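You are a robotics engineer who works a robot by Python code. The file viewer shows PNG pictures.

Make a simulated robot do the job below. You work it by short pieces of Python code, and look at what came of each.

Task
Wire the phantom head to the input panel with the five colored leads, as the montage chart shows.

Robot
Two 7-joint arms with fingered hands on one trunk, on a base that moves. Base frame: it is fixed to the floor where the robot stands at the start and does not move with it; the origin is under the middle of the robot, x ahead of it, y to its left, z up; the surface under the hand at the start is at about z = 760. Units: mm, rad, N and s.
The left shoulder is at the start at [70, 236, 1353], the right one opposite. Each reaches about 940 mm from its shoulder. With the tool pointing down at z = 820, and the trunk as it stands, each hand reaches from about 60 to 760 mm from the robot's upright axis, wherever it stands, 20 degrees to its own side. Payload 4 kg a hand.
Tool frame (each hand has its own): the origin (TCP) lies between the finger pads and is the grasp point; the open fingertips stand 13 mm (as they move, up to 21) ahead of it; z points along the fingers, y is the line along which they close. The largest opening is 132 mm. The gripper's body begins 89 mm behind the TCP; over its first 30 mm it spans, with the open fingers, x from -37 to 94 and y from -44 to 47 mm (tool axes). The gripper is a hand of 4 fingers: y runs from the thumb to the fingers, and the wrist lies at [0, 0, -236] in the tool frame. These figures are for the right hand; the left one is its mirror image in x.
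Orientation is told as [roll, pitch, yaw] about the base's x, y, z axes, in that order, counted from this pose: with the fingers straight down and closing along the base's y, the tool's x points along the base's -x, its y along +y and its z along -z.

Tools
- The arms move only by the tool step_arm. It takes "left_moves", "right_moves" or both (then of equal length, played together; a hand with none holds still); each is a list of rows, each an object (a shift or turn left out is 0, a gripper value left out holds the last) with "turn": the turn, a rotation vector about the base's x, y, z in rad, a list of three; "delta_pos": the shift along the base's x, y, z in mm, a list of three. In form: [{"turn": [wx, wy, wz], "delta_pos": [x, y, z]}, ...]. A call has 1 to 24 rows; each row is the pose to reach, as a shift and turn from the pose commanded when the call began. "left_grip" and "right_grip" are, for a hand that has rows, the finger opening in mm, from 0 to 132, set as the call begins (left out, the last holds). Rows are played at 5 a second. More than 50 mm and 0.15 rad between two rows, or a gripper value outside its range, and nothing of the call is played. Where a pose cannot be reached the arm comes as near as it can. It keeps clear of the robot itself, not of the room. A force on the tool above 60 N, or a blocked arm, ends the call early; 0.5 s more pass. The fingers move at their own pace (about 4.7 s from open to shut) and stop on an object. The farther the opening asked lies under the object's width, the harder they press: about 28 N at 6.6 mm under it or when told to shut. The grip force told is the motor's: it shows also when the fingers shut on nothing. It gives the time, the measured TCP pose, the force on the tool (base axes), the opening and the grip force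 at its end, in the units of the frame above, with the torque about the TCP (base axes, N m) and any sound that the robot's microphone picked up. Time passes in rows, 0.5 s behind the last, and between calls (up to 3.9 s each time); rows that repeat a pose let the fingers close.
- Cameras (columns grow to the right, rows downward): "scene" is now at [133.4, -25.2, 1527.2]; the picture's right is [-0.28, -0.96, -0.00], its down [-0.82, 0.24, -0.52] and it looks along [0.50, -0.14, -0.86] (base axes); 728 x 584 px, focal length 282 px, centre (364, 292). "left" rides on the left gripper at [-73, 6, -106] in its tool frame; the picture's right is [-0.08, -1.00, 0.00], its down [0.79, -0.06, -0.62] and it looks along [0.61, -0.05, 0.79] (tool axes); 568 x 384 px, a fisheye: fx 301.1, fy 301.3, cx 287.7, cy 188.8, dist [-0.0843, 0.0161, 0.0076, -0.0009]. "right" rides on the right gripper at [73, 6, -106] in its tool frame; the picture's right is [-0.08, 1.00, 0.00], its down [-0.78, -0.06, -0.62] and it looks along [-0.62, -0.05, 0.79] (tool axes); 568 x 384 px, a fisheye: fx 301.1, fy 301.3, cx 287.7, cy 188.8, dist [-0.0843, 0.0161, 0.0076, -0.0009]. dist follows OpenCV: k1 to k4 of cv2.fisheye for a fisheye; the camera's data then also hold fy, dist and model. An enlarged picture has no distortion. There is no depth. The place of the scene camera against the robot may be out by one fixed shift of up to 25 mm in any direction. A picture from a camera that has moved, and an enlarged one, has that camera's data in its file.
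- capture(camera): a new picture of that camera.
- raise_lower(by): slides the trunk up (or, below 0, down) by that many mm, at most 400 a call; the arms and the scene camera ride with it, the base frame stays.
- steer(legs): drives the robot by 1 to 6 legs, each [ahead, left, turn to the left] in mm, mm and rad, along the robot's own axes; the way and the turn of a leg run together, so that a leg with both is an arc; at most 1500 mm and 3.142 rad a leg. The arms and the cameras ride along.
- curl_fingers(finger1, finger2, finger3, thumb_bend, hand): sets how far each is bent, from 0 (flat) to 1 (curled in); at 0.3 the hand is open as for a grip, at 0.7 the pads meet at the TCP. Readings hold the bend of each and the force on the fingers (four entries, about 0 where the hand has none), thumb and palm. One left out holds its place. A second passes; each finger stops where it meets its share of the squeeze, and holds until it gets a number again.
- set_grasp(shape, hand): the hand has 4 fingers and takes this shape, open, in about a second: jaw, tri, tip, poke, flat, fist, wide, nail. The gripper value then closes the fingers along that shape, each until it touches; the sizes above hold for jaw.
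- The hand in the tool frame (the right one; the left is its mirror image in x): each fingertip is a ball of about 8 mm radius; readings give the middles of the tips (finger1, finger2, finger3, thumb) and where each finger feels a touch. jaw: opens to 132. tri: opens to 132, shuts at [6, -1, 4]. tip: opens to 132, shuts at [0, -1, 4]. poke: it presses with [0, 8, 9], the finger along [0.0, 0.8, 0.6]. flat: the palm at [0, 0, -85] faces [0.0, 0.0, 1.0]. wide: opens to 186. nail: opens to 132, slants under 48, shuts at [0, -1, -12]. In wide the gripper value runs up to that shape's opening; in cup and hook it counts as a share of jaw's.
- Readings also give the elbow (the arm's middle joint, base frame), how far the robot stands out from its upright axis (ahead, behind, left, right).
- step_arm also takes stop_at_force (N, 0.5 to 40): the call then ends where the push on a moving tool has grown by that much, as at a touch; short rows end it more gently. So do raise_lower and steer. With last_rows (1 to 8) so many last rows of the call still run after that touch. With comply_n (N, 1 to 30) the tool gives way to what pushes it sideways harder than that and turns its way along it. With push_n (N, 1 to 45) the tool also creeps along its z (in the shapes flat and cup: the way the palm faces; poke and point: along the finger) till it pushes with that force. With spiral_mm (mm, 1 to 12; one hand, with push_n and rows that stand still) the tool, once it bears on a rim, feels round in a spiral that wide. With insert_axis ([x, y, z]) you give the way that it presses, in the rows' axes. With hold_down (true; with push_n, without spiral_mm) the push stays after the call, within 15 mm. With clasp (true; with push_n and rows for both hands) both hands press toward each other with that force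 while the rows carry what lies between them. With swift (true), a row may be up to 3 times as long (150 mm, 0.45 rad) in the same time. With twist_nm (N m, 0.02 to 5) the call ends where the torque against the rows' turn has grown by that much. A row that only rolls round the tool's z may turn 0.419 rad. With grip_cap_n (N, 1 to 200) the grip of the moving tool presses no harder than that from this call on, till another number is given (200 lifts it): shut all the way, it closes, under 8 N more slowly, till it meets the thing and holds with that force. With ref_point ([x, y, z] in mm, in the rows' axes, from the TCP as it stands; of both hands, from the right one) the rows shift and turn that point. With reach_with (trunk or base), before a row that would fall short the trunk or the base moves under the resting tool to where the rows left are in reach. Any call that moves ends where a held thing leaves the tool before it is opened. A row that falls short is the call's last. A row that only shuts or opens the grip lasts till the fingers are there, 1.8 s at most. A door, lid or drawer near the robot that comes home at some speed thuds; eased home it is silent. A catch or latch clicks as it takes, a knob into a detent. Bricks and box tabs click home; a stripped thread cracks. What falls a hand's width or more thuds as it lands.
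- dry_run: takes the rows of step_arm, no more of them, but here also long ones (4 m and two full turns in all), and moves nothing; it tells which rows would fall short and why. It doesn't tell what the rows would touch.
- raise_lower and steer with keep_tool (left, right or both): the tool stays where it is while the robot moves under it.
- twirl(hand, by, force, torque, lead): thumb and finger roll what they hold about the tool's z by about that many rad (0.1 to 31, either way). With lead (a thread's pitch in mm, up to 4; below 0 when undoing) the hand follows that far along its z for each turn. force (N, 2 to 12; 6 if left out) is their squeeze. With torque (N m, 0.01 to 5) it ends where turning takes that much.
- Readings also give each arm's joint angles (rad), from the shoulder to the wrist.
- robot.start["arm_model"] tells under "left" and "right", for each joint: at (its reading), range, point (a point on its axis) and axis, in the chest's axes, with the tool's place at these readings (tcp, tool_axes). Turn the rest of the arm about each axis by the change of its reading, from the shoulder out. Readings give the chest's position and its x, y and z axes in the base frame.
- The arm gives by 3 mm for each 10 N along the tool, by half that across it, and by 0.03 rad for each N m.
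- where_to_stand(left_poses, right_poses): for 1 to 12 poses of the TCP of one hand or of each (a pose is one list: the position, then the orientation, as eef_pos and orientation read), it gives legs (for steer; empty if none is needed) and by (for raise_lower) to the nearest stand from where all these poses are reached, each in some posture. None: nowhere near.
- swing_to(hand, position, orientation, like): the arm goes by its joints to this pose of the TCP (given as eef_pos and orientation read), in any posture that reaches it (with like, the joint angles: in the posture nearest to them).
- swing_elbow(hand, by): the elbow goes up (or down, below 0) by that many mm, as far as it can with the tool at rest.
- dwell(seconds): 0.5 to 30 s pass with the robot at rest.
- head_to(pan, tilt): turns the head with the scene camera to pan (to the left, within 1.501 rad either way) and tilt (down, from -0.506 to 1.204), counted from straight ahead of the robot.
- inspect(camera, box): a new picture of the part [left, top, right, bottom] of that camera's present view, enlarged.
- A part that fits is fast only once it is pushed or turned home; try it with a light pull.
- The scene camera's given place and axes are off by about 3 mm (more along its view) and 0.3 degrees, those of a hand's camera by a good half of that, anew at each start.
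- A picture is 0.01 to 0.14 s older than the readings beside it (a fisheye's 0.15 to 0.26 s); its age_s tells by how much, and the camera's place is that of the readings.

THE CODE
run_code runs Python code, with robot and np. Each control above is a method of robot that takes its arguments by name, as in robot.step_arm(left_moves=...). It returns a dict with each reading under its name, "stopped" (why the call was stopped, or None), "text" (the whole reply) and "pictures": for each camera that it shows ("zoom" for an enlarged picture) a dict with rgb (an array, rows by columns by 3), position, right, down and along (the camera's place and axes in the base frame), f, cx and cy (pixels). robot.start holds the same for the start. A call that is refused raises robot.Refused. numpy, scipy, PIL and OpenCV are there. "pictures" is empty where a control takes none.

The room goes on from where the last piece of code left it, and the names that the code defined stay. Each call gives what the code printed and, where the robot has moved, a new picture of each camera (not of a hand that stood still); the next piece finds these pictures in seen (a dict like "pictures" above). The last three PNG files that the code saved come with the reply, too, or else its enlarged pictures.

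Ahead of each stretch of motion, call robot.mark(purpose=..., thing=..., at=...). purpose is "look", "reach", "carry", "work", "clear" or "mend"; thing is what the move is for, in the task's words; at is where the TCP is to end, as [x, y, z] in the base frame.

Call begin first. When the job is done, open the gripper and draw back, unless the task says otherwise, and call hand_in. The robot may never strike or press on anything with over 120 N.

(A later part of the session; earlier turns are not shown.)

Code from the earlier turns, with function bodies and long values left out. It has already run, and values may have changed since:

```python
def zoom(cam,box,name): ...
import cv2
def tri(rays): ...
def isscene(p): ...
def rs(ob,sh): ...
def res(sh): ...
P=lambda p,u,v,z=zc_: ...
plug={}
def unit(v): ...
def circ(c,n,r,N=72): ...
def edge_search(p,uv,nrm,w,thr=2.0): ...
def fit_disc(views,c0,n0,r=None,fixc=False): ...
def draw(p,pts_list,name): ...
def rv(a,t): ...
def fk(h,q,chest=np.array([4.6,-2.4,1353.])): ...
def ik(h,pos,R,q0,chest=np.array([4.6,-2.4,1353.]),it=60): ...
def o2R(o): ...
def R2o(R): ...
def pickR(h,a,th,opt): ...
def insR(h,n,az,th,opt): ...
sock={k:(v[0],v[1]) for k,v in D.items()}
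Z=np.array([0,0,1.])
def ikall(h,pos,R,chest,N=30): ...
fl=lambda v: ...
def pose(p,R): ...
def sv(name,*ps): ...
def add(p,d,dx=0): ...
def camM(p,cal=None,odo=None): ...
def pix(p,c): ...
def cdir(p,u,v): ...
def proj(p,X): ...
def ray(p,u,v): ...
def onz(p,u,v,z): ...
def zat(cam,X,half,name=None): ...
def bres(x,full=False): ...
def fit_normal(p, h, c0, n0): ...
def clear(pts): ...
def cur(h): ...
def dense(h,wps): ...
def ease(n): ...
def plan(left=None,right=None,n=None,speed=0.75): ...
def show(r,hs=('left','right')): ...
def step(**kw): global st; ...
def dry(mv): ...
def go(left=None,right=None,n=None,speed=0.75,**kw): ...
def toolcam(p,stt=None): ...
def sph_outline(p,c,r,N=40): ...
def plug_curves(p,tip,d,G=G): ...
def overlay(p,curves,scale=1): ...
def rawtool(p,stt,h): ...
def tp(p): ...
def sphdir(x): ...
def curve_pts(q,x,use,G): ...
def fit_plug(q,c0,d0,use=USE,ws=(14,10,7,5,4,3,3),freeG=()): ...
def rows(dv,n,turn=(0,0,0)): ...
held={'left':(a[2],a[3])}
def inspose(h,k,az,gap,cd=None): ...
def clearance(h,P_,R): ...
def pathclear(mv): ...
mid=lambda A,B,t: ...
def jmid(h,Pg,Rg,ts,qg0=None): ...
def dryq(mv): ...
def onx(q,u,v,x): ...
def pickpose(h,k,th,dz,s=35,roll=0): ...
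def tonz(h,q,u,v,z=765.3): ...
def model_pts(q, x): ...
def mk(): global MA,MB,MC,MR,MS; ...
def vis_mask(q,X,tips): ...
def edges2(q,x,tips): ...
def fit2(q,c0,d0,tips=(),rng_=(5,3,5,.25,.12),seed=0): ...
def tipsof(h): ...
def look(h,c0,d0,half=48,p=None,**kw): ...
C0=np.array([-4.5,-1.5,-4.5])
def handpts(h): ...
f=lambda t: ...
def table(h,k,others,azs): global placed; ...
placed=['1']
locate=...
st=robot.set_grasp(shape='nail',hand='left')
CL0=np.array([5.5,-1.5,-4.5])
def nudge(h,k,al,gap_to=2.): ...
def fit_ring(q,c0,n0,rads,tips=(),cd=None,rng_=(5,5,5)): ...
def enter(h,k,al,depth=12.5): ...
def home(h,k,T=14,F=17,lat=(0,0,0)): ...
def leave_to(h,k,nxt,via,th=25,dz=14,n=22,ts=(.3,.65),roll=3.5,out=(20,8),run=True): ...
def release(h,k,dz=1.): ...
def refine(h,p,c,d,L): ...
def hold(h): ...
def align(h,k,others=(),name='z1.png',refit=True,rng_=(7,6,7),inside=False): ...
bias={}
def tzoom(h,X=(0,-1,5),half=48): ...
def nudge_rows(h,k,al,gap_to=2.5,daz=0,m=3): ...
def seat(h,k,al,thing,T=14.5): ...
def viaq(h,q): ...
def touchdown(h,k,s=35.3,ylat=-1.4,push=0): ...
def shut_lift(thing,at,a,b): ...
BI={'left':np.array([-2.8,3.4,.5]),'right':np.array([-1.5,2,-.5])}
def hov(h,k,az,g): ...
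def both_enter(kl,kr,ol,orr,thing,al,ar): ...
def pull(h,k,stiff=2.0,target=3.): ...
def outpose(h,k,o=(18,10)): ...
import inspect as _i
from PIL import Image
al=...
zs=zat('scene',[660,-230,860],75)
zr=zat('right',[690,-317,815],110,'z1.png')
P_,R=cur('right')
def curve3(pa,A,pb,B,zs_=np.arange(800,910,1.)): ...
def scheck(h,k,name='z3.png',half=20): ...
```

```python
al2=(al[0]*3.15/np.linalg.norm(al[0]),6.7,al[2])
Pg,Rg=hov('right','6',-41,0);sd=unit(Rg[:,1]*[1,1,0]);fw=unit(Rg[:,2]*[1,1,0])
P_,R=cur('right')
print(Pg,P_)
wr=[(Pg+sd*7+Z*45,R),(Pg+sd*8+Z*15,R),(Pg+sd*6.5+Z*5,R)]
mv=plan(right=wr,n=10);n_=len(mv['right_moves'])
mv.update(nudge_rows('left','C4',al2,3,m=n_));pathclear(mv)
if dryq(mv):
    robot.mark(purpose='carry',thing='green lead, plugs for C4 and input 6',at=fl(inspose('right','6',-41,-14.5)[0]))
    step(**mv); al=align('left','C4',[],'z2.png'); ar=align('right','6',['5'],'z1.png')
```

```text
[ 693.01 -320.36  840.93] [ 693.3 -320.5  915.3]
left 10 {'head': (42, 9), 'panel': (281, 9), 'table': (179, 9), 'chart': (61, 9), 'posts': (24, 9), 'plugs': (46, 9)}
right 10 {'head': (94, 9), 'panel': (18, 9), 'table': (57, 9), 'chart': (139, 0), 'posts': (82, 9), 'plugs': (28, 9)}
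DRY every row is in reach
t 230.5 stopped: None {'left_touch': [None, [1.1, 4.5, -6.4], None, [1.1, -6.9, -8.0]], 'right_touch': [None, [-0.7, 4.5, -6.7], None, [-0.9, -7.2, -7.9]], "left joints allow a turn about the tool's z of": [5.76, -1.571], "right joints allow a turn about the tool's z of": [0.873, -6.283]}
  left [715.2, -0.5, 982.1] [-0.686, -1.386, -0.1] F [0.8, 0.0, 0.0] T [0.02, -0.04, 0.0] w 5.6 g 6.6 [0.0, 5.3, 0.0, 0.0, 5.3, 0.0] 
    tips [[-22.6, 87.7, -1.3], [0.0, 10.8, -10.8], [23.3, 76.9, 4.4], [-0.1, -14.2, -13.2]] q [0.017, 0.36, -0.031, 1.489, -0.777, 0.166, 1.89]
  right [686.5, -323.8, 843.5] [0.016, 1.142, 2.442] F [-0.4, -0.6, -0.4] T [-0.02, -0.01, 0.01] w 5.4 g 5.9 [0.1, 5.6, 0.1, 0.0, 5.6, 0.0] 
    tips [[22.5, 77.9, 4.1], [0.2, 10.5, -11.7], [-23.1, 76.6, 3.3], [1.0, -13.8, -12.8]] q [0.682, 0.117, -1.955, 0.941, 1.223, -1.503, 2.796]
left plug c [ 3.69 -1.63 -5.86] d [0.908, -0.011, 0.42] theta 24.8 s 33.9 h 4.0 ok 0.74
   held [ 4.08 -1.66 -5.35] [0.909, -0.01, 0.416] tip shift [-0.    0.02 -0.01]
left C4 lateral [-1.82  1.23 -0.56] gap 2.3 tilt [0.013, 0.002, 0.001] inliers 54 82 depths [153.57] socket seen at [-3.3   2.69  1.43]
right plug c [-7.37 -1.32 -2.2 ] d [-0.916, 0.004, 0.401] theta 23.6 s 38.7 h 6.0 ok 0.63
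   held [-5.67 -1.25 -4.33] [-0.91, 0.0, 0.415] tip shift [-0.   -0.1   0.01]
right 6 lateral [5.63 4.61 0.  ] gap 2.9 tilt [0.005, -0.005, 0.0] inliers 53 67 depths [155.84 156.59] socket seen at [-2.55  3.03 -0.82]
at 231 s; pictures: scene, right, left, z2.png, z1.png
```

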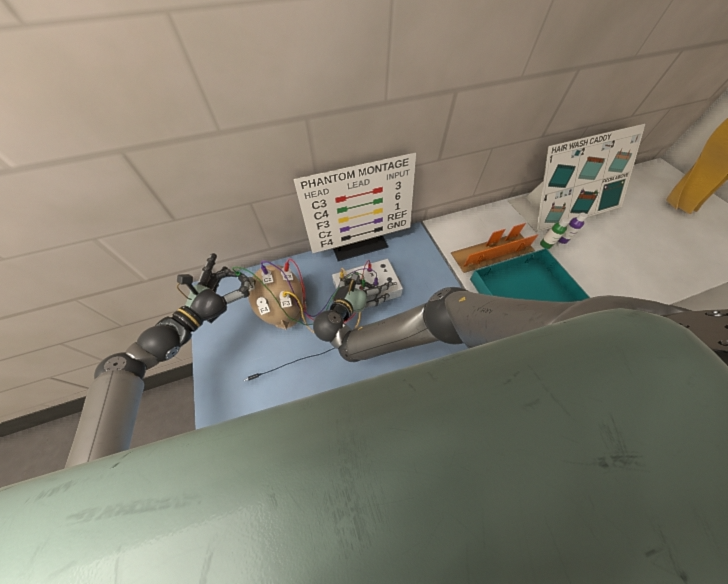

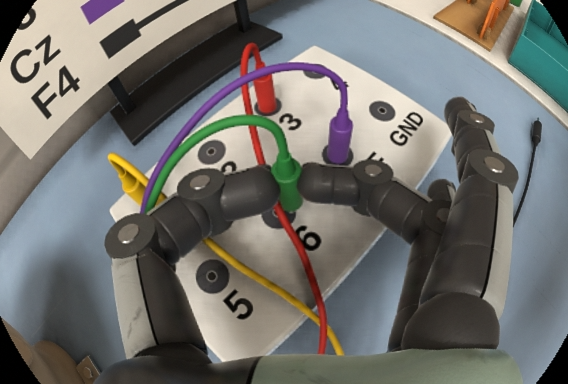

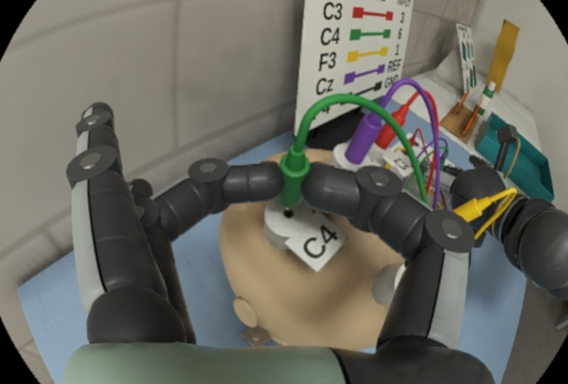

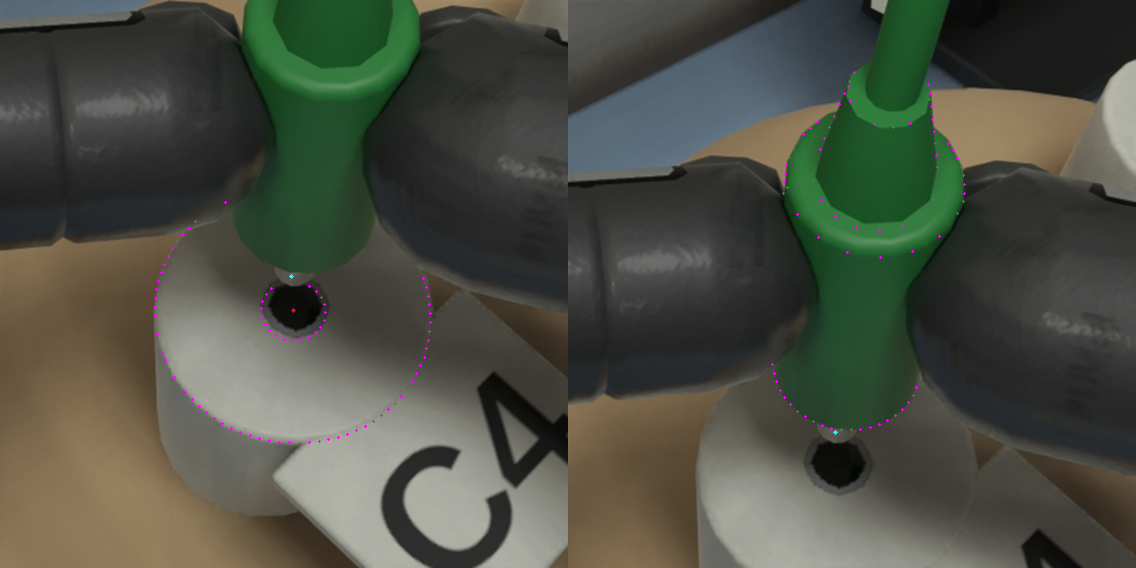

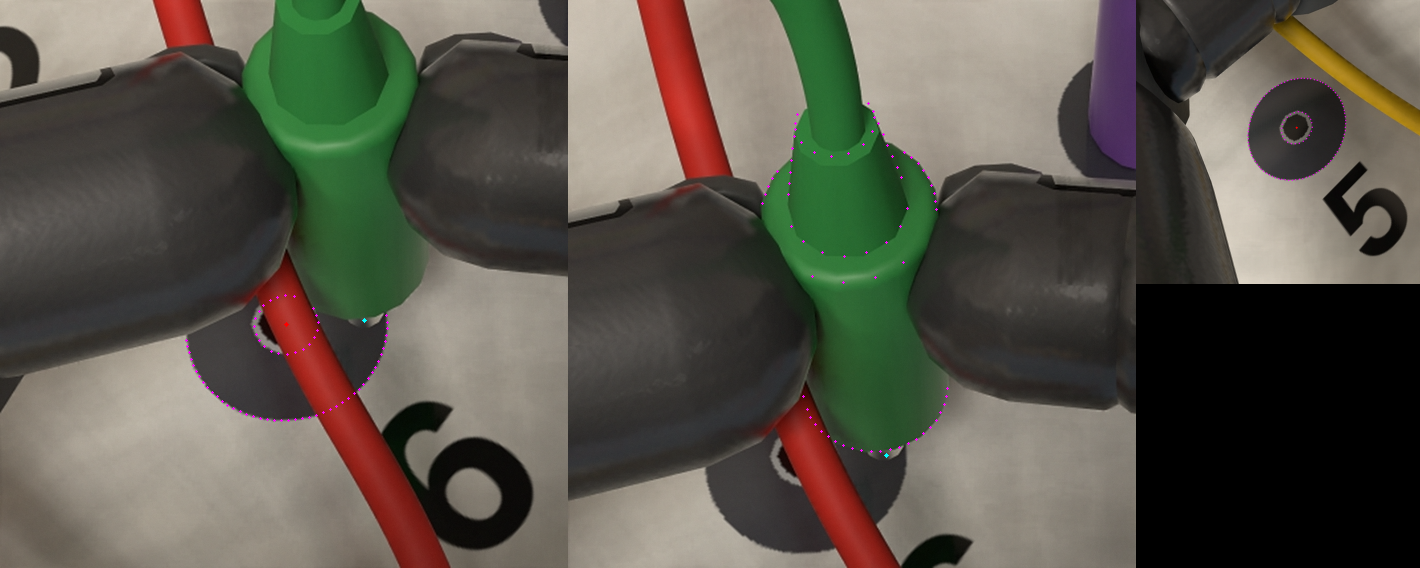

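```python
robot.mark(purpose='carry',thing='green lead, plugs for C4 and input 6',at=fl(inspose('right','6',-41,-14.5)[0]))
step(**nudge_rows('right','6',(ar[0]*1.03,2.5,ar[2]*0),2.5),**nudge_rows('left','C4',(al[0]*.58,3.3,al[2]*0),2.0))
al=align('left','C4',[],'z2.png'); ar=align('right','6',['5'],'z1.png')
if np.linalg.norm(al[0])<1.5:
    robot.mark(purpose='work',thing='green lead, plug into C4',at=fl(cur('left')[0]-sock['C4'][1]*(2+14.5)))
    enter('left','C4',(al[0]*.4,max(al[1],1.8),al[2]));al=align('left','C4',[],'z3.png')
```

```text
t 231.5 stopped: None {'left_touch': [None, [1.8, 3.9, -7.0], None, [0.8, -7.2, -8.1]], 'right_touch': [None, [-0.8, 4.7, -7.0], None, [-0.5, -6.5, -8.6]], "left joints allow a turn about the tool's z of": [5.76, -1.571], "right joints allow a turn about the tool's z of": [0.698, -6.283]}
  left [713.5, 0.7, 980.1] [-0.686, -1.388, -0.1] F [-0.4, -0.6, 0.3] T [0.0, 0.01, -0.02] w 5.6 g 6.7 [0.1, 5.1, 0.0, 0.0, 5.3, 0.0] 
    tips [[-22.6, 87.7, -1.3], [0.0, 10.8, -10.8], [23.3, 76.9, 4.4], [-0.1, -14.2, -13.2]] q [0.012, 0.361, -0.03, 1.491, -0.777, 0.169, 1.888]
  right [693.4, -318.7, 845.8] [0.016, 1.142, 2.442] F [-0.3, -0.2, 0.8] T [-0.01, -0.01, 0.05] w 5.4 g 6.4 [0.0, 5.7, 0.0, 0.0, 5.5, 0.1] 
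    tips [[22.5, 77.9, 4.1], [0.2, 10.5, -11.7], [-23.1, 76.6, 3.3], [1.0, -13.8, -12.8]] q [0.653, 0.094, -1.883, 0.892, 1.234, -1.443, 2.744]
left plug c [ 3.66 -1.63 -5.9 ] d [0.907, -0.011, 0.42] theta 24.8 s 33.9 h 4.0 ok 0.74
   held [ 4.08 -1.67 -5.35] [0.909, -0.011, 0.416] tip shift [-0.01 -0.01  0.01]
left C4 lateral [-0.02  0.64 -0.18] gap 1.5 tilt [0.014, 0.004, 0.001] inliers 47 70 depths [153.5] socket seen at [-3.24  3.5   0.58]
right plug c [-7.42 -1.31 -2.15] d [-0.916, 0.005, 0.401] theta 23.6 s 38.7 h 6.0 ok 0.73
   held [-5.67 -1.22 -4.33] [-0.909, 0.004, 0.417] tip shift [0.01 0.13 0.04]
right 6 lateral [-0.95  0.21  0.  ] gap 3.6 tilt [0.009, -0.006, 0.0] inliers 72 88 depths [155.34 156.06] socket seen at [-2.27  3.61  0.76]
t 234.3 stopped: stopped in row 11 (left hand): the force on the tool changed by as much as was asked; the commanded pose now lies on the row's line, as far along as the tool got {'left_touch': [None, [3.8, 4.4, -4.5], None, [2.2, -6.9, -6.0]], 'right_touch': [None, [-0.8, 4.8, -7.2], None, [-1.6, -7.5, -8.1]], "left joints allow a turn about the tool's z of": [5.76, -1.571], 'stopped in row 11 (left hand)': "the force on the tool changed by as much as was asked; the commanded pose now lies on the row's line, as far along as the tool got"}
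  left [715.2, -0.8, 969.9] [-0.685, -1.387, -0.103] F [0.2, 0.3, 1.1] T [-0.01, -0.02, 0.0] w 5.1 g 13.9 [0.1, 11.3, 0.0, 0.0, 10.7, 0.0] 
    tips [[-22.6, 87.7, -1.3], [0.0, 10.8, -10.8], [23.3, 76.9, 4.4], [0.0, -13.0, -13.1]] q [0.021, 0.354, -0.044, 1.452, -0.771, 0.185, 1.864]
left plug c [ 4.26 -1.62 -3.97] d [0.912, 0.003, 0.41] theta 24.2 s 35.2 h 5.6 ok 0.73
   held [ 3.54 -1.54 -4.94] [0.908, 0.002, 0.418] tip shift [-0.57  0.48  0.47]
left C4 lateral [ 0.5  -0.25  0.13] gap -6.5 tilt [0.007, 0.012, -0.003] inliers 32 39 depths [146.7] socket seen at [-1.19  3.27 -1.27]
at 234 s; pictures: scene, right, left, z2.png, z1.png, z3.png
```

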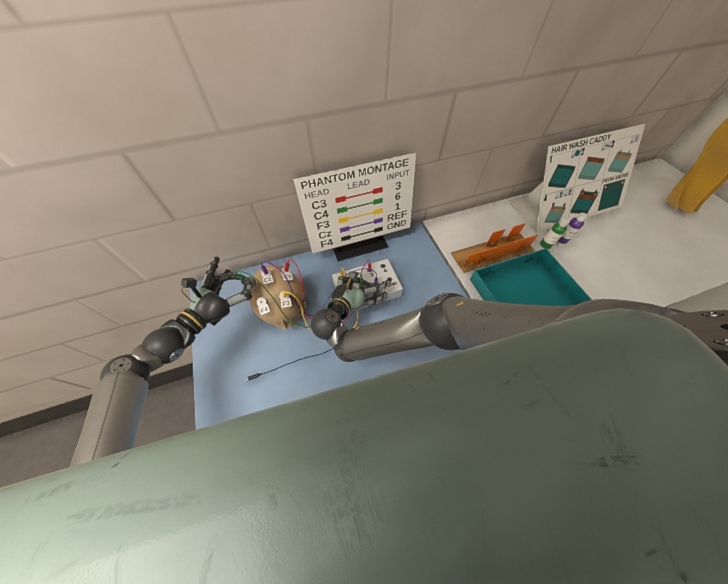

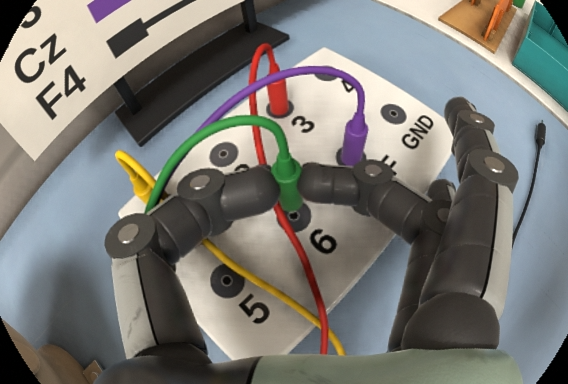

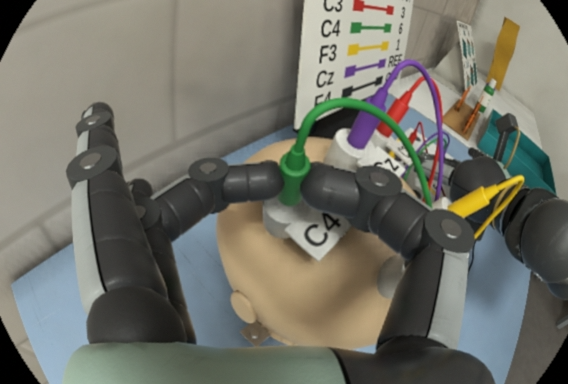

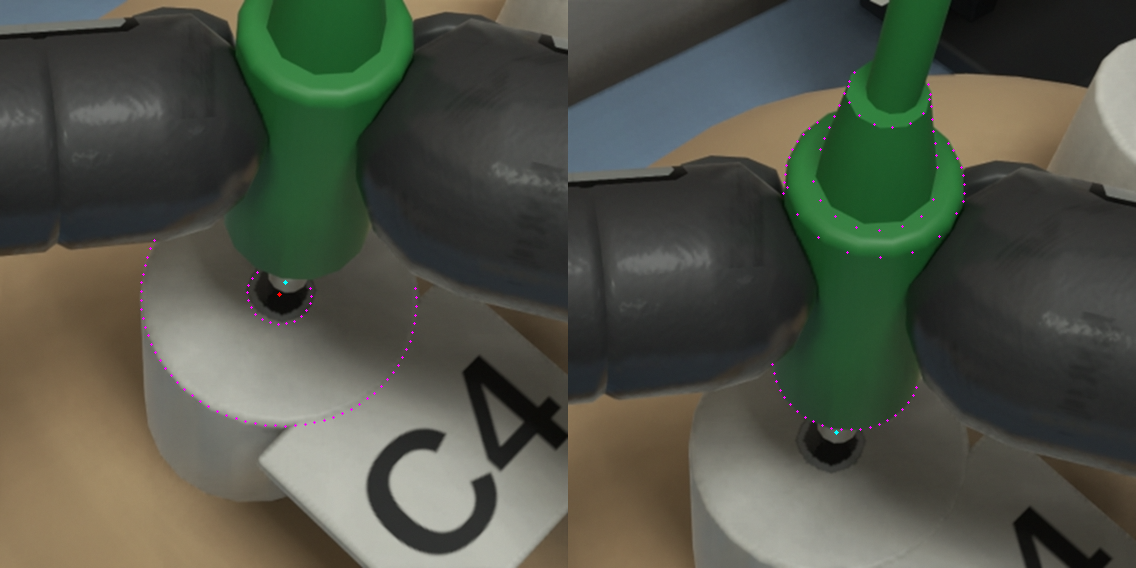

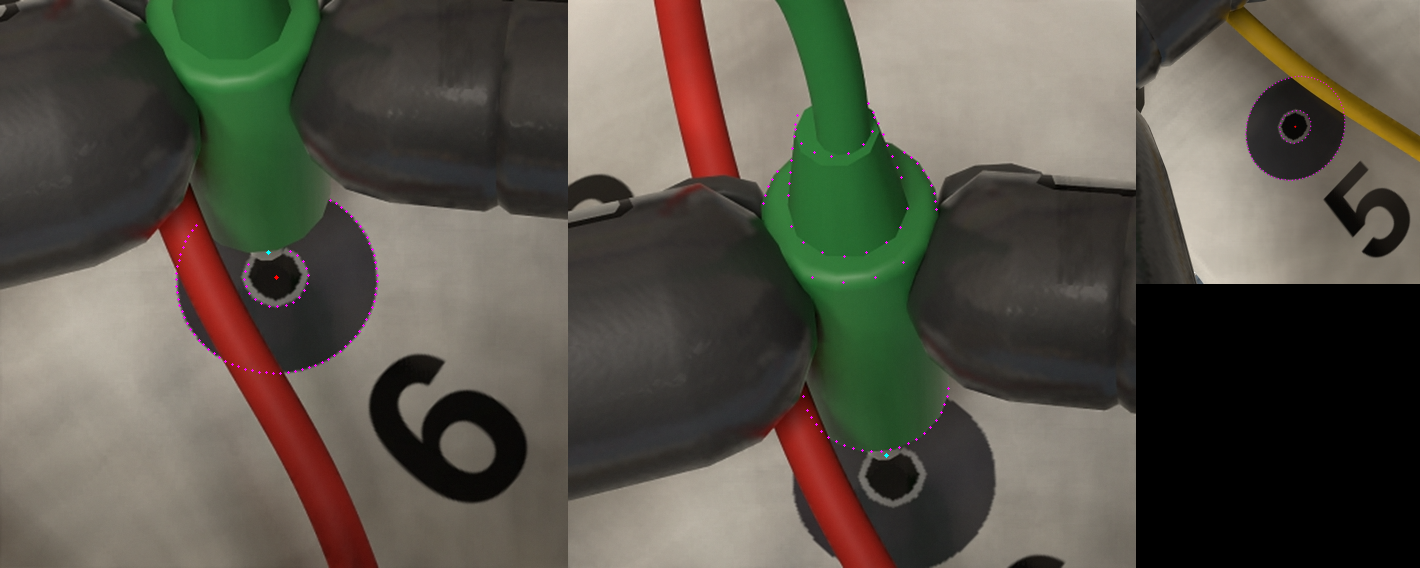

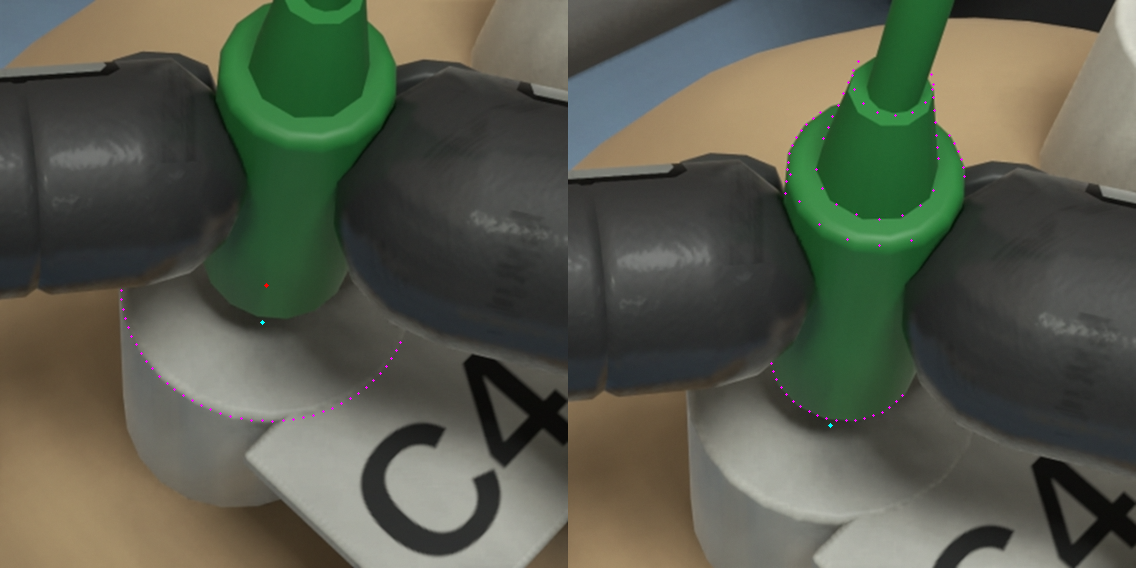

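```python
ar=align('right','6',['5','2'],'z1.png')
assert np.linalg.norm(ar[0])<1.8 and ar[1]>.5
robot.mark(purpose='work',thing='green lead, plug into input 6',at=fl(cur('right')[0]-Z*(ar[1]+14.5)))
enter('right','6',ar);ar=align('right','6',['5','2'],'z1.png')
```

```text
right plug c [-7.43 -1.3  -2.11] d [-0.917, 0.006, 0.399] theta 23.5 s 38.8 h 6.1 ok 0.66
   held [-5.66 -1.24 -4.32] [-0.911, 0.003, 0.413] tip shift [-0.04 -0.05 -0.1 ]
right 6 lateral [-0.87  0.11  0.  ] gap 3.5 tilt [0.005, -0.008, 0.0] inliers 69 88 depths [155.27 156.01 155.44] socket seen at [-2.25  3.72  0.8 ]
t 237.0 stopped: stopped in row 11 (right hand): the force on the tool changed by as much as was asked; the commanded pose now lies on the row's line, as far along as the tool got {'left_touch': [None, [1.8, 3.8, -5.8], None, [1.1, -6.4, -7.7]], 'right_touch': [None, [-2.4, 4.1, -5.4], None, [-2.4, -7.3, -6.1]], "right joints allow a turn about the tool's z of": [0.698, -6.283], 'stopped in row 11 (right hand)': "the force on the tool changed by as much as was asked; the commanded pose now lies on the row's line, as far along as the tool got"}
  right [691.6, -320.5, 834.8] [0.016, 1.142, 2.444] F [-0.6, 0.1, -0.7] T [-0.01, 0.0, -0.04] w 4.0 g 13.7 [0.0, 11.9, 0.0, 0.0, 12.2, 0.1] 
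    tips [[22.5, 77.9, 4.1], [0.2, 9.4, -9.4], [-23.1, 76.6, 3.3], [0.2, -14.3, -12.3]] q [0.6, 0.07, -1.806, 0.829, 1.223, -1.36, 2.726]
right plug c [-6.96 -1.59 -2.15] d [-0.922, -0.004, 0.386] theta 22.7 s 38.2 h 6.4 ok 0.7
   held [-5.38 -1.48 -4.12] [-0.916, -0.006, 0.401] tip shift [ 0.13 -0.48 -0.13]
right 6 lateral [ 0.37 -0.43  0.  ] gap -7.1 tilt [-0.01, -0.012, 0.0] inliers 33 47 depths [147.16 146.23 145.33] socket seen at [-2.55  1.67  0.61]
at 237 s; pictures: scene, right, z1.png
```

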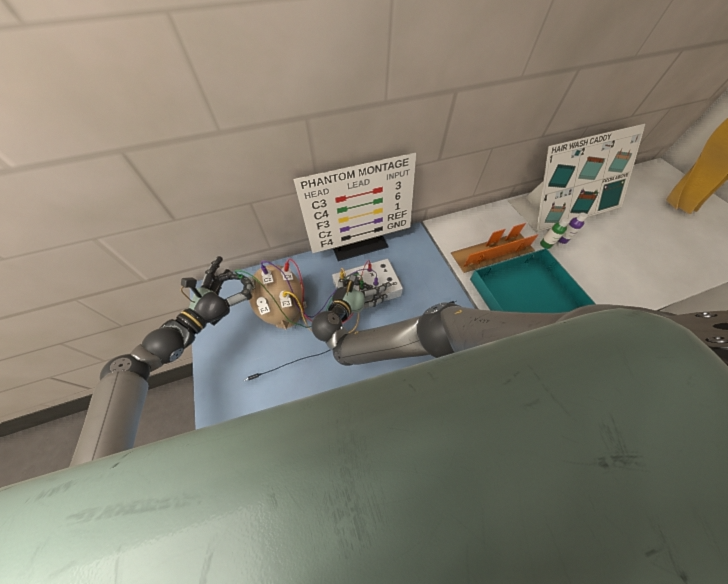

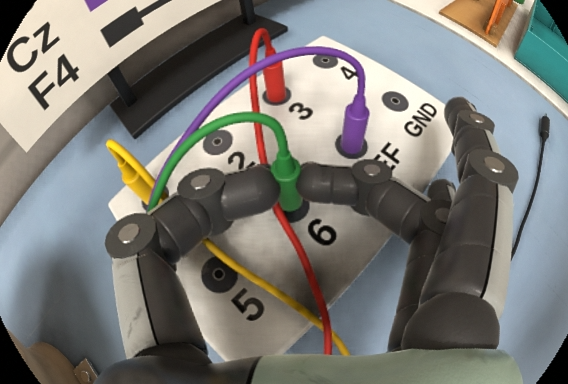

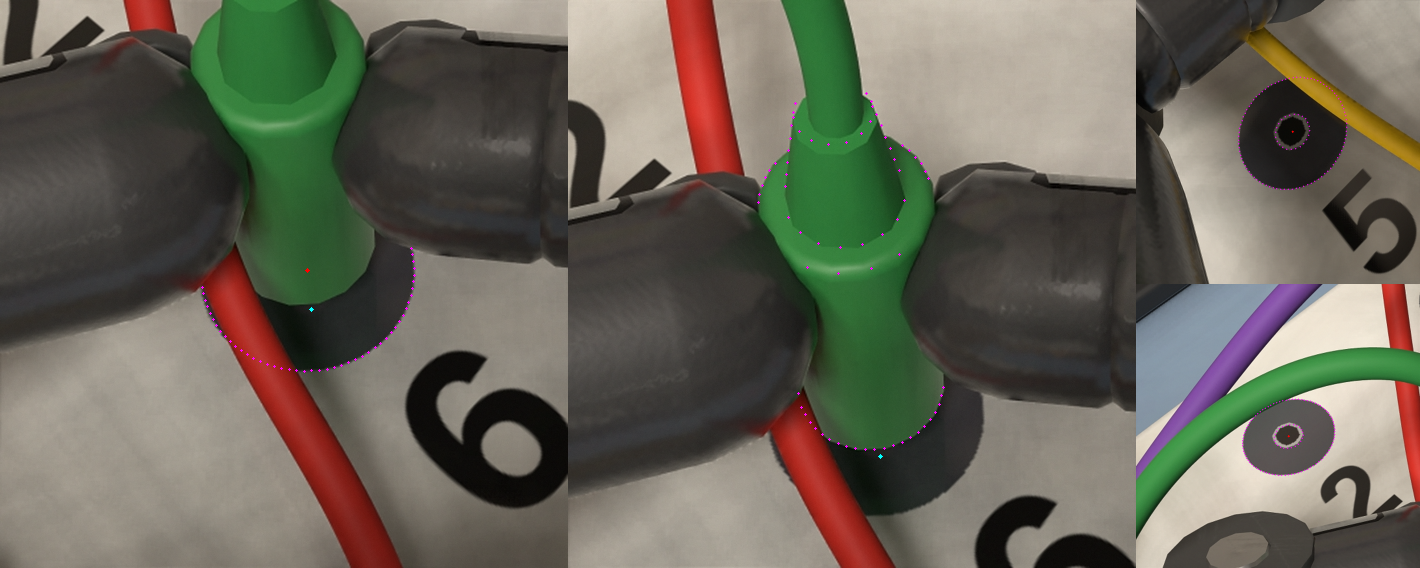

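```python
assert dryq({'right_moves':rows([0,0,-16],4)})
okr,p1,p2=seat('right','6',ar,'green lead, plug into input 6',T=15.5)
print(okr,st.get('heard'))
sv('z1.png',p1,p2)
```

```text
DRY every row is in reach
t 240.0 stopped: stopped in row 12 (right hand): the force on the tool changed by as much as was asked; the commanded pose now lies on the row's line, as far along as the tool got {'left_touch': [None, [1.8, 4.9, -6.4], None, [-0.9, -7.3, -7.8]], 'right_touch': [None, [-4.4, 4.2, -3.8], None, [-2.5, -7.1, -4.5]], "right joints allow a turn about the tool's z of": [0.698, -6.283], 'heard': 'snap', 'stopped in row 12 (right hand)': "the force on the tool changed by as much as was asked; the commanded pose now lies on the row's line, as far along as the tool got"}
  right [691.8, -317.9, 827.1] [0.004, 1.146, 2.428] F [-3.2, -1.3, 3.7] T [0.01, 0.02, 0.02] w 3.4 g 21.8 [0.1, 21.9, 0.0, 0.0, 19.2, 0.0] 
    tips [[22.5, 77.9, 4.1], [0.3, 9.7, -10.2], [-23.1, 76.6, 3.3], [-0.6, -12.9, -12.2]] q [0.569, 0.045, -1.751, 0.778, 1.203, -1.299, 2.731]
axial force 3.7
t 240.9 stopped: None {'left_touch': [None, [2.2, 4.3, -5.7], None, [1.1, -6.5, -6.8]], 'right_touch': [None, [-2.7, 4.8, -4.2], None, [-3.2, -6.6, -4.9]], "right joints allow a turn about the tool's z of": [0.698, -6.283]}
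  right [691.4, -319.7, 829.1] [0.015, 1.145, 2.439] F [-2.5, 0.9, -5.5] T [0.01, -0.02, 0.01] w 2.4 g 21.8 [0.1, 19.0, 0.1, 0.0, 17.9, 0.1] 
    tips [[22.5, 77.9, 4.1], [0.3, 9.7, -10.2], [-23.1, 76.6, 3.3], [-0.6, -12.9, -12.2]] q [0.572, 0.051, -1.754, 0.791, 1.215, -1.307, 2.716]
axial force 3.7 -> -5.5 over 3.908823529411765
True None
at 241 s; pictures: scene, right, z1.png
```

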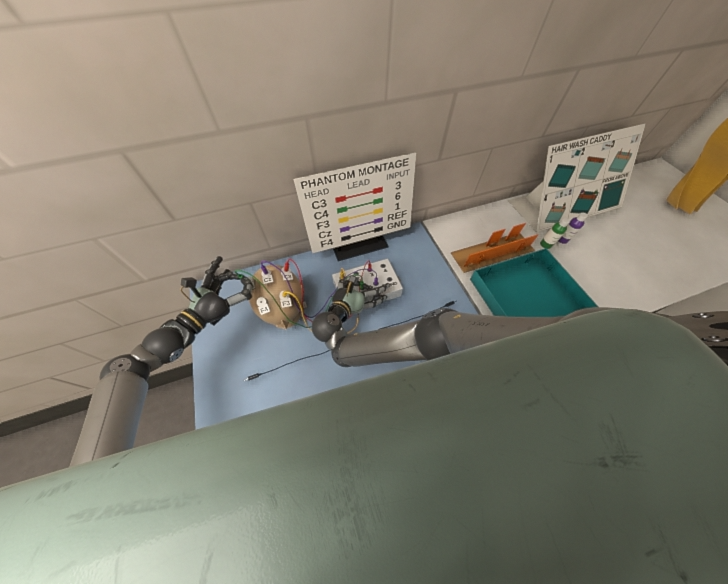

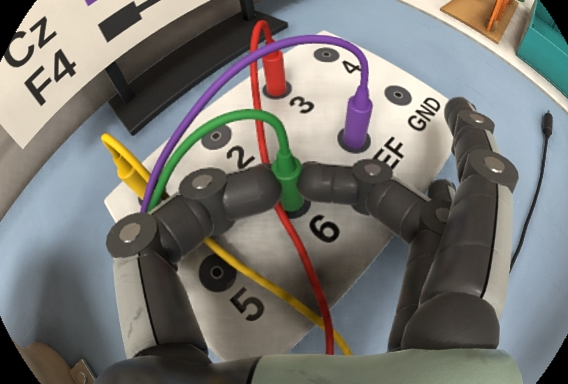

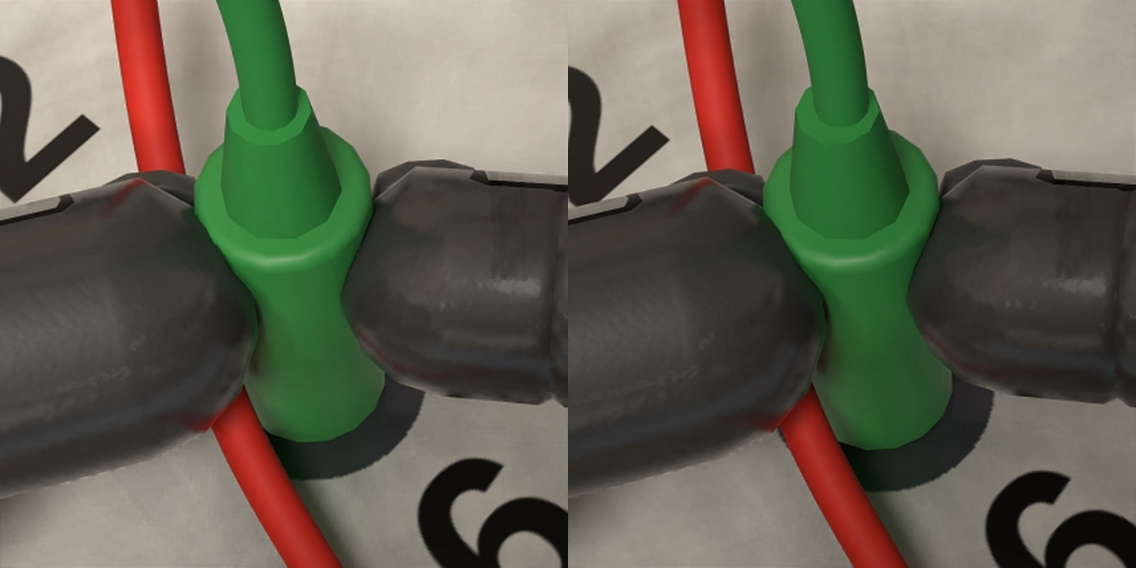

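```python
placed.append('6')
robot.mark(purpose='clear',thing='green lead, plug in input 6',at=fl(cur('right')[0]-Z*2.3))
release('right','6',2.3)
okl,p3,p4=seat('left','C4',al,'green lead, plug into C4',T=14.5)
print(okl)
sv('z1.png',p3,p4,tzoom('right',C0))
```

```text
t 242.1 stopped: None {'left_mean force': [-0.19, 0.19, 0.81], 'left_touch': [None, [1.8, 3.9, -6.4], None, [0.7, -7.3, -7.4]], 'right_mean force': [-0.87, 0.18, 0.07], "right joints allow a turn about the tool's z of": [0.698, -6.283]}
  right [693.4, -320.0, 828.7] [0.011, 1.143, 2.434] F [-0.3, 0.2, -0.1] T [0.01, 0.01, 0.01] w 19.9 g 0.1 [0.0, 0.1, 0.1, 0.0, 0.0, 0.0] 
    tips [[23.0, 102.2, -13.3], [-0.4, 18.4, -11.2], [-23.2, 102.5, -11.9], [0.2, -20.9, -13.2]] q [0.571, 0.049, -1.749, 0.782, 1.206, -1.299, 2.724]
t 244.7 stopped: None {'left_touch': [None, [2.8, 3.8, -5.2], None, [4.1, -7.1, -4.6]], "left joints allow a turn about the tool's z of": [6.109, -1.571], 'heard': 'snap'}
  left [716.2, -4.2, 964.0] [-0.7, -1.397, -0.089] F [-3.7, 4.0, 15.4] T [-0.01, 0.13, -0.03] w 4.6 g 21.8 [0.0, 19.8, 0.1, 0.1, 22.2, 0.0] 
    tips [[-23.0, 77.9, 4.4], [0.0, 10.8, -10.8], [23.3, 77.9, 3.5], [-0.3, -12.4, -11.6]] q [0.038, 0.347, -0.056, 1.41, -0.764, 0.208, 1.84]
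axial force 16.22338633227378
t 246.6 stopped: None {'left_touch': [None, [2.1, 3.9, -5.7], None, [2.2, -7.1, -5.9]], "left joints allow a turn about the tool's z of": [5.76, -1.571]}
  left [715.9, -4.0, 964.1] [-0.686, -1.387, -0.101] F [0.5, -0.6, -2.7] T [-0.04, -0.01, 0.02] w 4.1 g 17.6 [0.1, 14.5, 0.0, 0.0, 14.2, 0.0] 
    tips [[-22.5, 77.0, 3.9], [0.0, 10.8, -10.8], [23.3, 77.5, 3.4], [-0.3, -12.4, -11.6]] q [0.028, 0.349, -0.049, 1.431, -0.768, 0.194, 1.852]
axial force 16.22338633227378 -> -2.800079297020201 over 10.170516695548654
True
at 247 s; pictures: scene, right, left, z1.png
```

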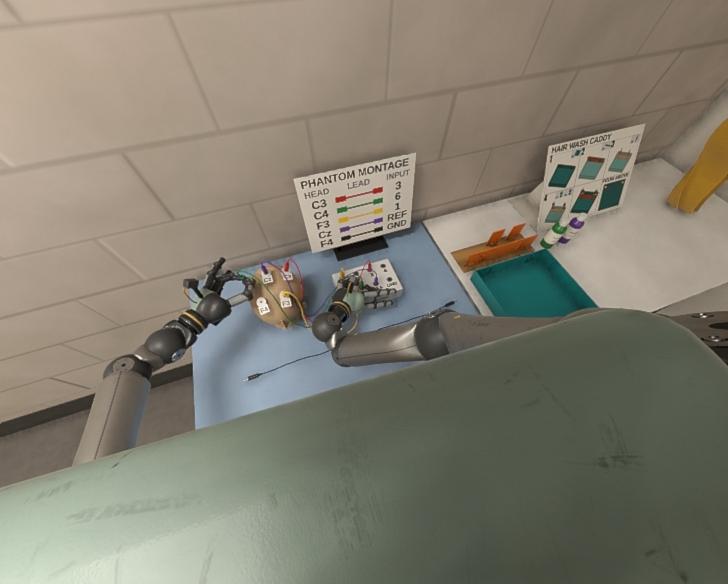

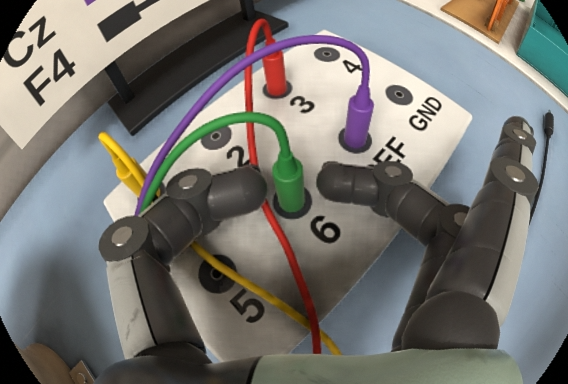

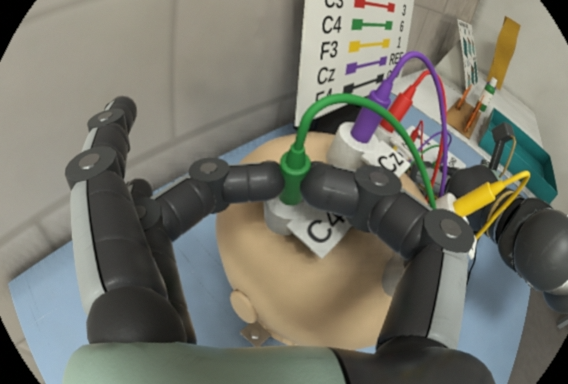

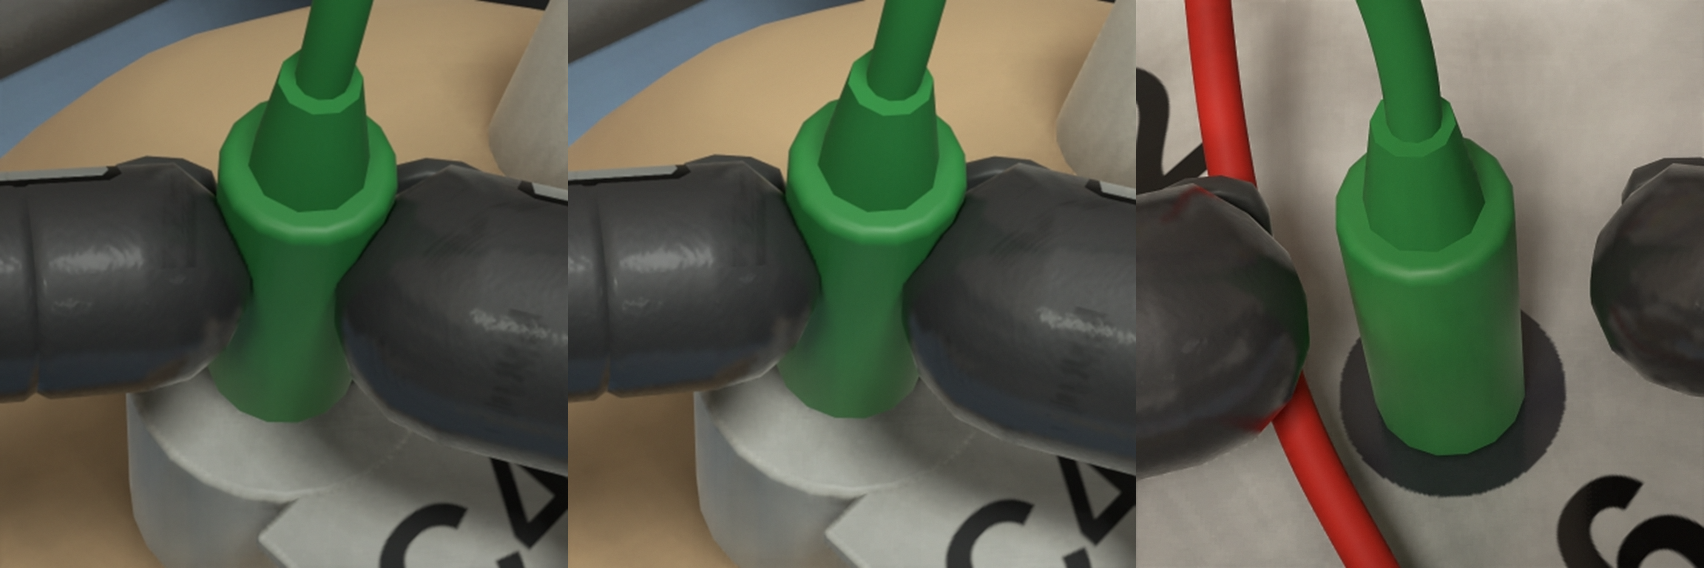

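```python
placed.append('C4')
R1=viaq('left',[-.1,.35,-.3,2.0,-.1,-.55,1.1])[1];R2=viaq('left',[-.15,.4,-.6,1.95,.3,-1.35,.6])[1]
o=outpose('left','C4');pl=pickpose('left','kL',25,14,roll=3.5)
wl=[o,([665,40,1005],mid(o[1],R1,.4)),([575,85,970],R1),([520,70,860],R2),pl]
o=outpose('right','6',(16,16));pr=pickpose('right','kR',25,14,roll=3.5)
wr=[o,([645,-315,895],mid(o[1],pr[1],.08)),([580,-405,900],mid(o[1],pr[1],.5)),([570,-530,845],mid(o[1],pr[1],.9)),pr]
mv=plan(left=wl,right=wr,n=24);pathclear(mv);dryq(mv)
print(pl[0],pr[0],clearance('left',*pl),clearance('right',*pr))
sv('z1.png',zat('scene',[515,58,765],25),zat('scene',[574,-585,765],45))
```

```text
left 24 {'head': (32, 0), 'panel': (198, 23), 'table': (2, 23), 'chart': (66, 0), 'posts': (12, 0), 'plugs': (4, 0)}
right 24 {'head': (82, 0), 'panel': (13, 0), 'table': (2, 23), 'chart': (143, 0), 'posts': (72, 0), 'plugs': (2, 0)}
DRY every row is in reach
[517.64  55.12 775.01] [ 576.79 -580.09  775.01] {'head': np.float64(62.38141857727469), 'panel': np.float64(198.6807135230603), 'table': np.float64(2.692676465818863), 'chart': np.float64(230.34462178548335), 'posts': np.float64(64.71821824885879), 'plugs': np.float64(83.12832489689583)} {'head': np.float64(332.999202508879), 'panel': np.float64(74.48134363764707), 'table': np.float64(2.692676465818863), 'chart': np.float64(172.62464193745427), 'posts': np.float64(344.59636649780754), 'plugs': np.float64(134.31532774387853)}
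at 247 s; pictures: scene, z1.png
```

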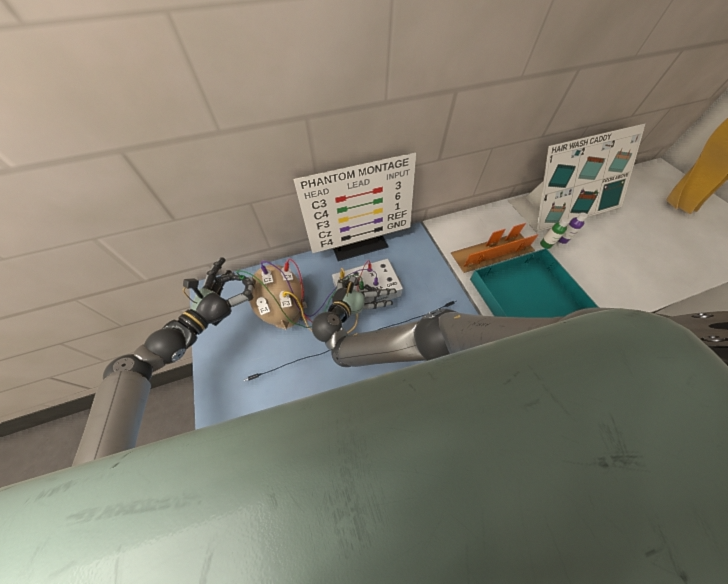

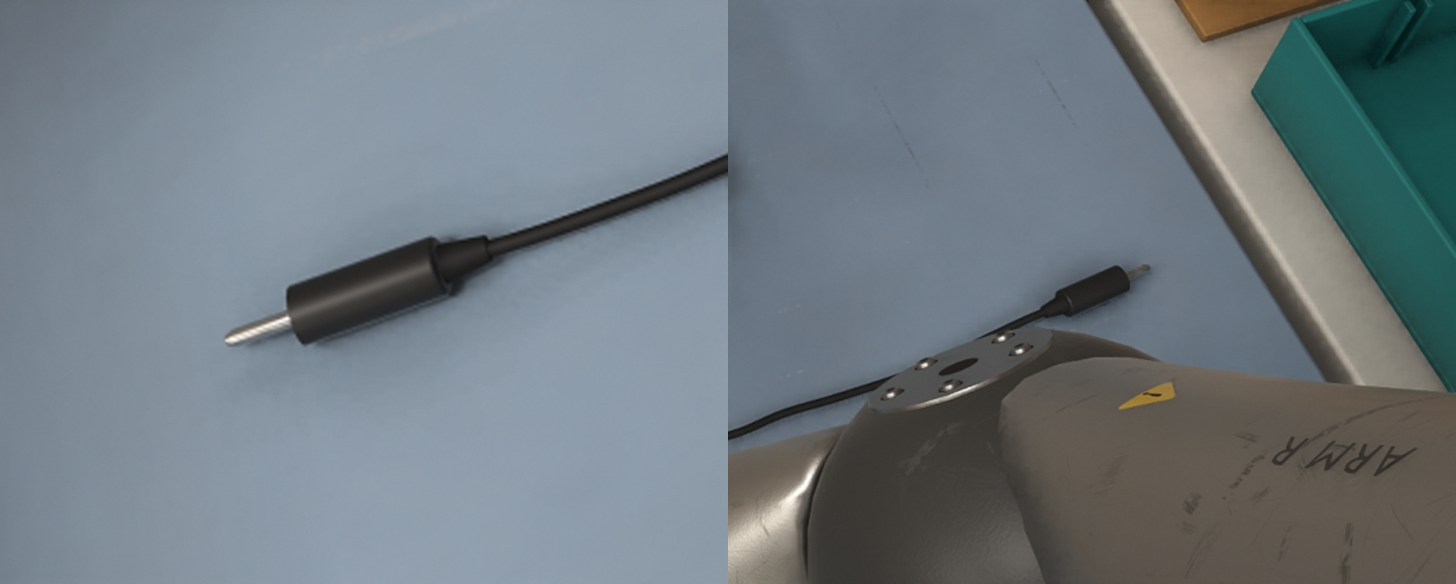

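```python
zl=zat('scene',[515,58,765],25);zr_=zat('scene',[574,-585,765],45)
for k,p,t_,b_ in (('kL',zl,(224,340),(490,248)),('kR',zr_,(422,267),(316,309))):
    A=onz(p,*t_,765.3);d=unit(A-onz(p,*b_,765.3));print(k,A,np.round(d,3).tolist(),plug[k])
    if k=='kR': plug[k]=(A*.5+plug[k][0]*.5,unit(d+plug[k][1]));plug[k][0][2]=765.3
robot.mark(purpose='clear',thing='green lead, plug in C4',at=fl(outpose('left','C4')[0]))
release('left','C4',1.5)
pz=tzoom('left',CL0)
o=outpose('left','C4');pl=pickpose('left','kL',25,14,roll=3.5)
wl=[o,([665,40,1005],mid(o[1],R1,.4)),([575,85,970],R1),([520,70,860],R2),pl]
o=outpose('right','6',(16,16));pr=pickpose('right','kR',25,14,roll=3.5)
wr=[o,([645,-315,895],mid(o[1],pr[1],.08)),([580,-405,900],mid(o[1],pr[1],.5)),([570,-530,845],mid(o[1],pr[1],.9)),pr]
mv=plan(left=wl,right=wr,n=24);pathclear(mv)
if dryq(mv):
    robot.mark(purpose='reach',thing='black lead, both plugs',at=fl(pickpose('right','kR',25,0,roll=3.5)[0]))
    step(**mv)
    sv('z1.png',locate('left','kL'),locate('right','kR'),pz)
    zat('scene',[660,-200,860],85,'z2.png')
```

```text
kL [514.17  84.25 765.3 ] [-0.066, 0.998, 0.0] (array([513.94,  84.86, 765.3 ]), array([-0.07,  1.  ,  0.  ]))
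kR [ 578.43 -612.05  765.3 ] [0.113, -0.994, 0.0] (array([ 577.13, -610.06,  767.93]), array([ 0.07, -1.  ,  0.  ]))
t 247.7 stopped: None {'left_mean force': [-0.55, -0.02, 0.03], 'right_mean force': [0.36, -0.04, 0.06], "left joints allow a turn about the tool's z of": [5.76, -1.571]}
  left [715.3, -4.2, 963.8] [-0.69, -1.388, -0.099] F [0.0, 0.2, 1.0] T [0.02, 0.01, 0.01] w 17.2 g 0.0 [0.0, 0.0, 0.0, 0.0, 0.1, 0.1] 
    tips [[-22.8, 89.0, -1.6], [0.2, 18.4, -11.0], [22.4, 88.4, -1.6], [-0.3, -18.5, -11.9]] q [0.026, 0.349, -0.051, 1.433, -0.768, 0.194, 1.85]
left 24 {'head': (31, 0), 'panel': (198, 23), 'table': (2, 23), 'chart': (67, 0), 'posts': (12, 0), 'plugs': (5, 0)}
right 24 {'head': (82, 0), 'panel': (13, 0), 'table': (2, 23), 'chart': (143, 0), 'posts': (72, 0), 'plugs': (2, 0)}
DRY every row is in reach
t 253.9 stopped: None {"left joints allow a turn about the tool's z of": [4.887, -3.316], "right joints allow a turn about the tool's z of": [4.189, -5.411]}
  left [517.6, 55.4, 773.5] [0.07, 0.433, -1.473] F [0.3, -0.3, -0.5] T [0.01, 0.0, 0.0] w 20.4 g 0.0 [0.0, 0.0, 0.0, 0.0, 0.1, 0.0] 
    tips [[-22.7, 100.9, -10.2], [0.2, 18.4, -11.0], [23.1, 102.5, -12.3], [-0.1, -20.0, -11.5]] q [0.136, 0.346, -0.813, 1.529, 0.042, -1.663, 0.81]
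  right [577.7, -580.9, 774.6] [0.059, -0.434, -1.504] F [-0.6, -0.2, 0.1] T [-0.03, 0.01, 0.0] w 19.6 g 0.0 [0.0, 0.0, 0.0, 0.0, 0.0, 0.0] 
    tips [[23.6, 102.8, -11.4], [-0.4, 18.4, -11.2], [-22.8, 103.5, -11.9], [0.1, -19.3, -11.8]] q [0.059, 0.525, -0.3, 1.417, -0.36, -1.339, 0.571]
left kL centre [514.38  58.71 766.01] dir [-0.08  1.   -0.01] ok 0.81 -> [514.33  59.13 765.3 ] moved [-1.51  2.21  0.  ]
right kR centre [ 574.5  -582.18  764.33] dir [ 0.15 -0.99  0.02] ok 0.74 -> [ 574.47 -581.61  765.3 ] moved [-0.79  1.56  0.  ]
at 254 s; pictures: scene, right, left, z1.png, z2.png
```

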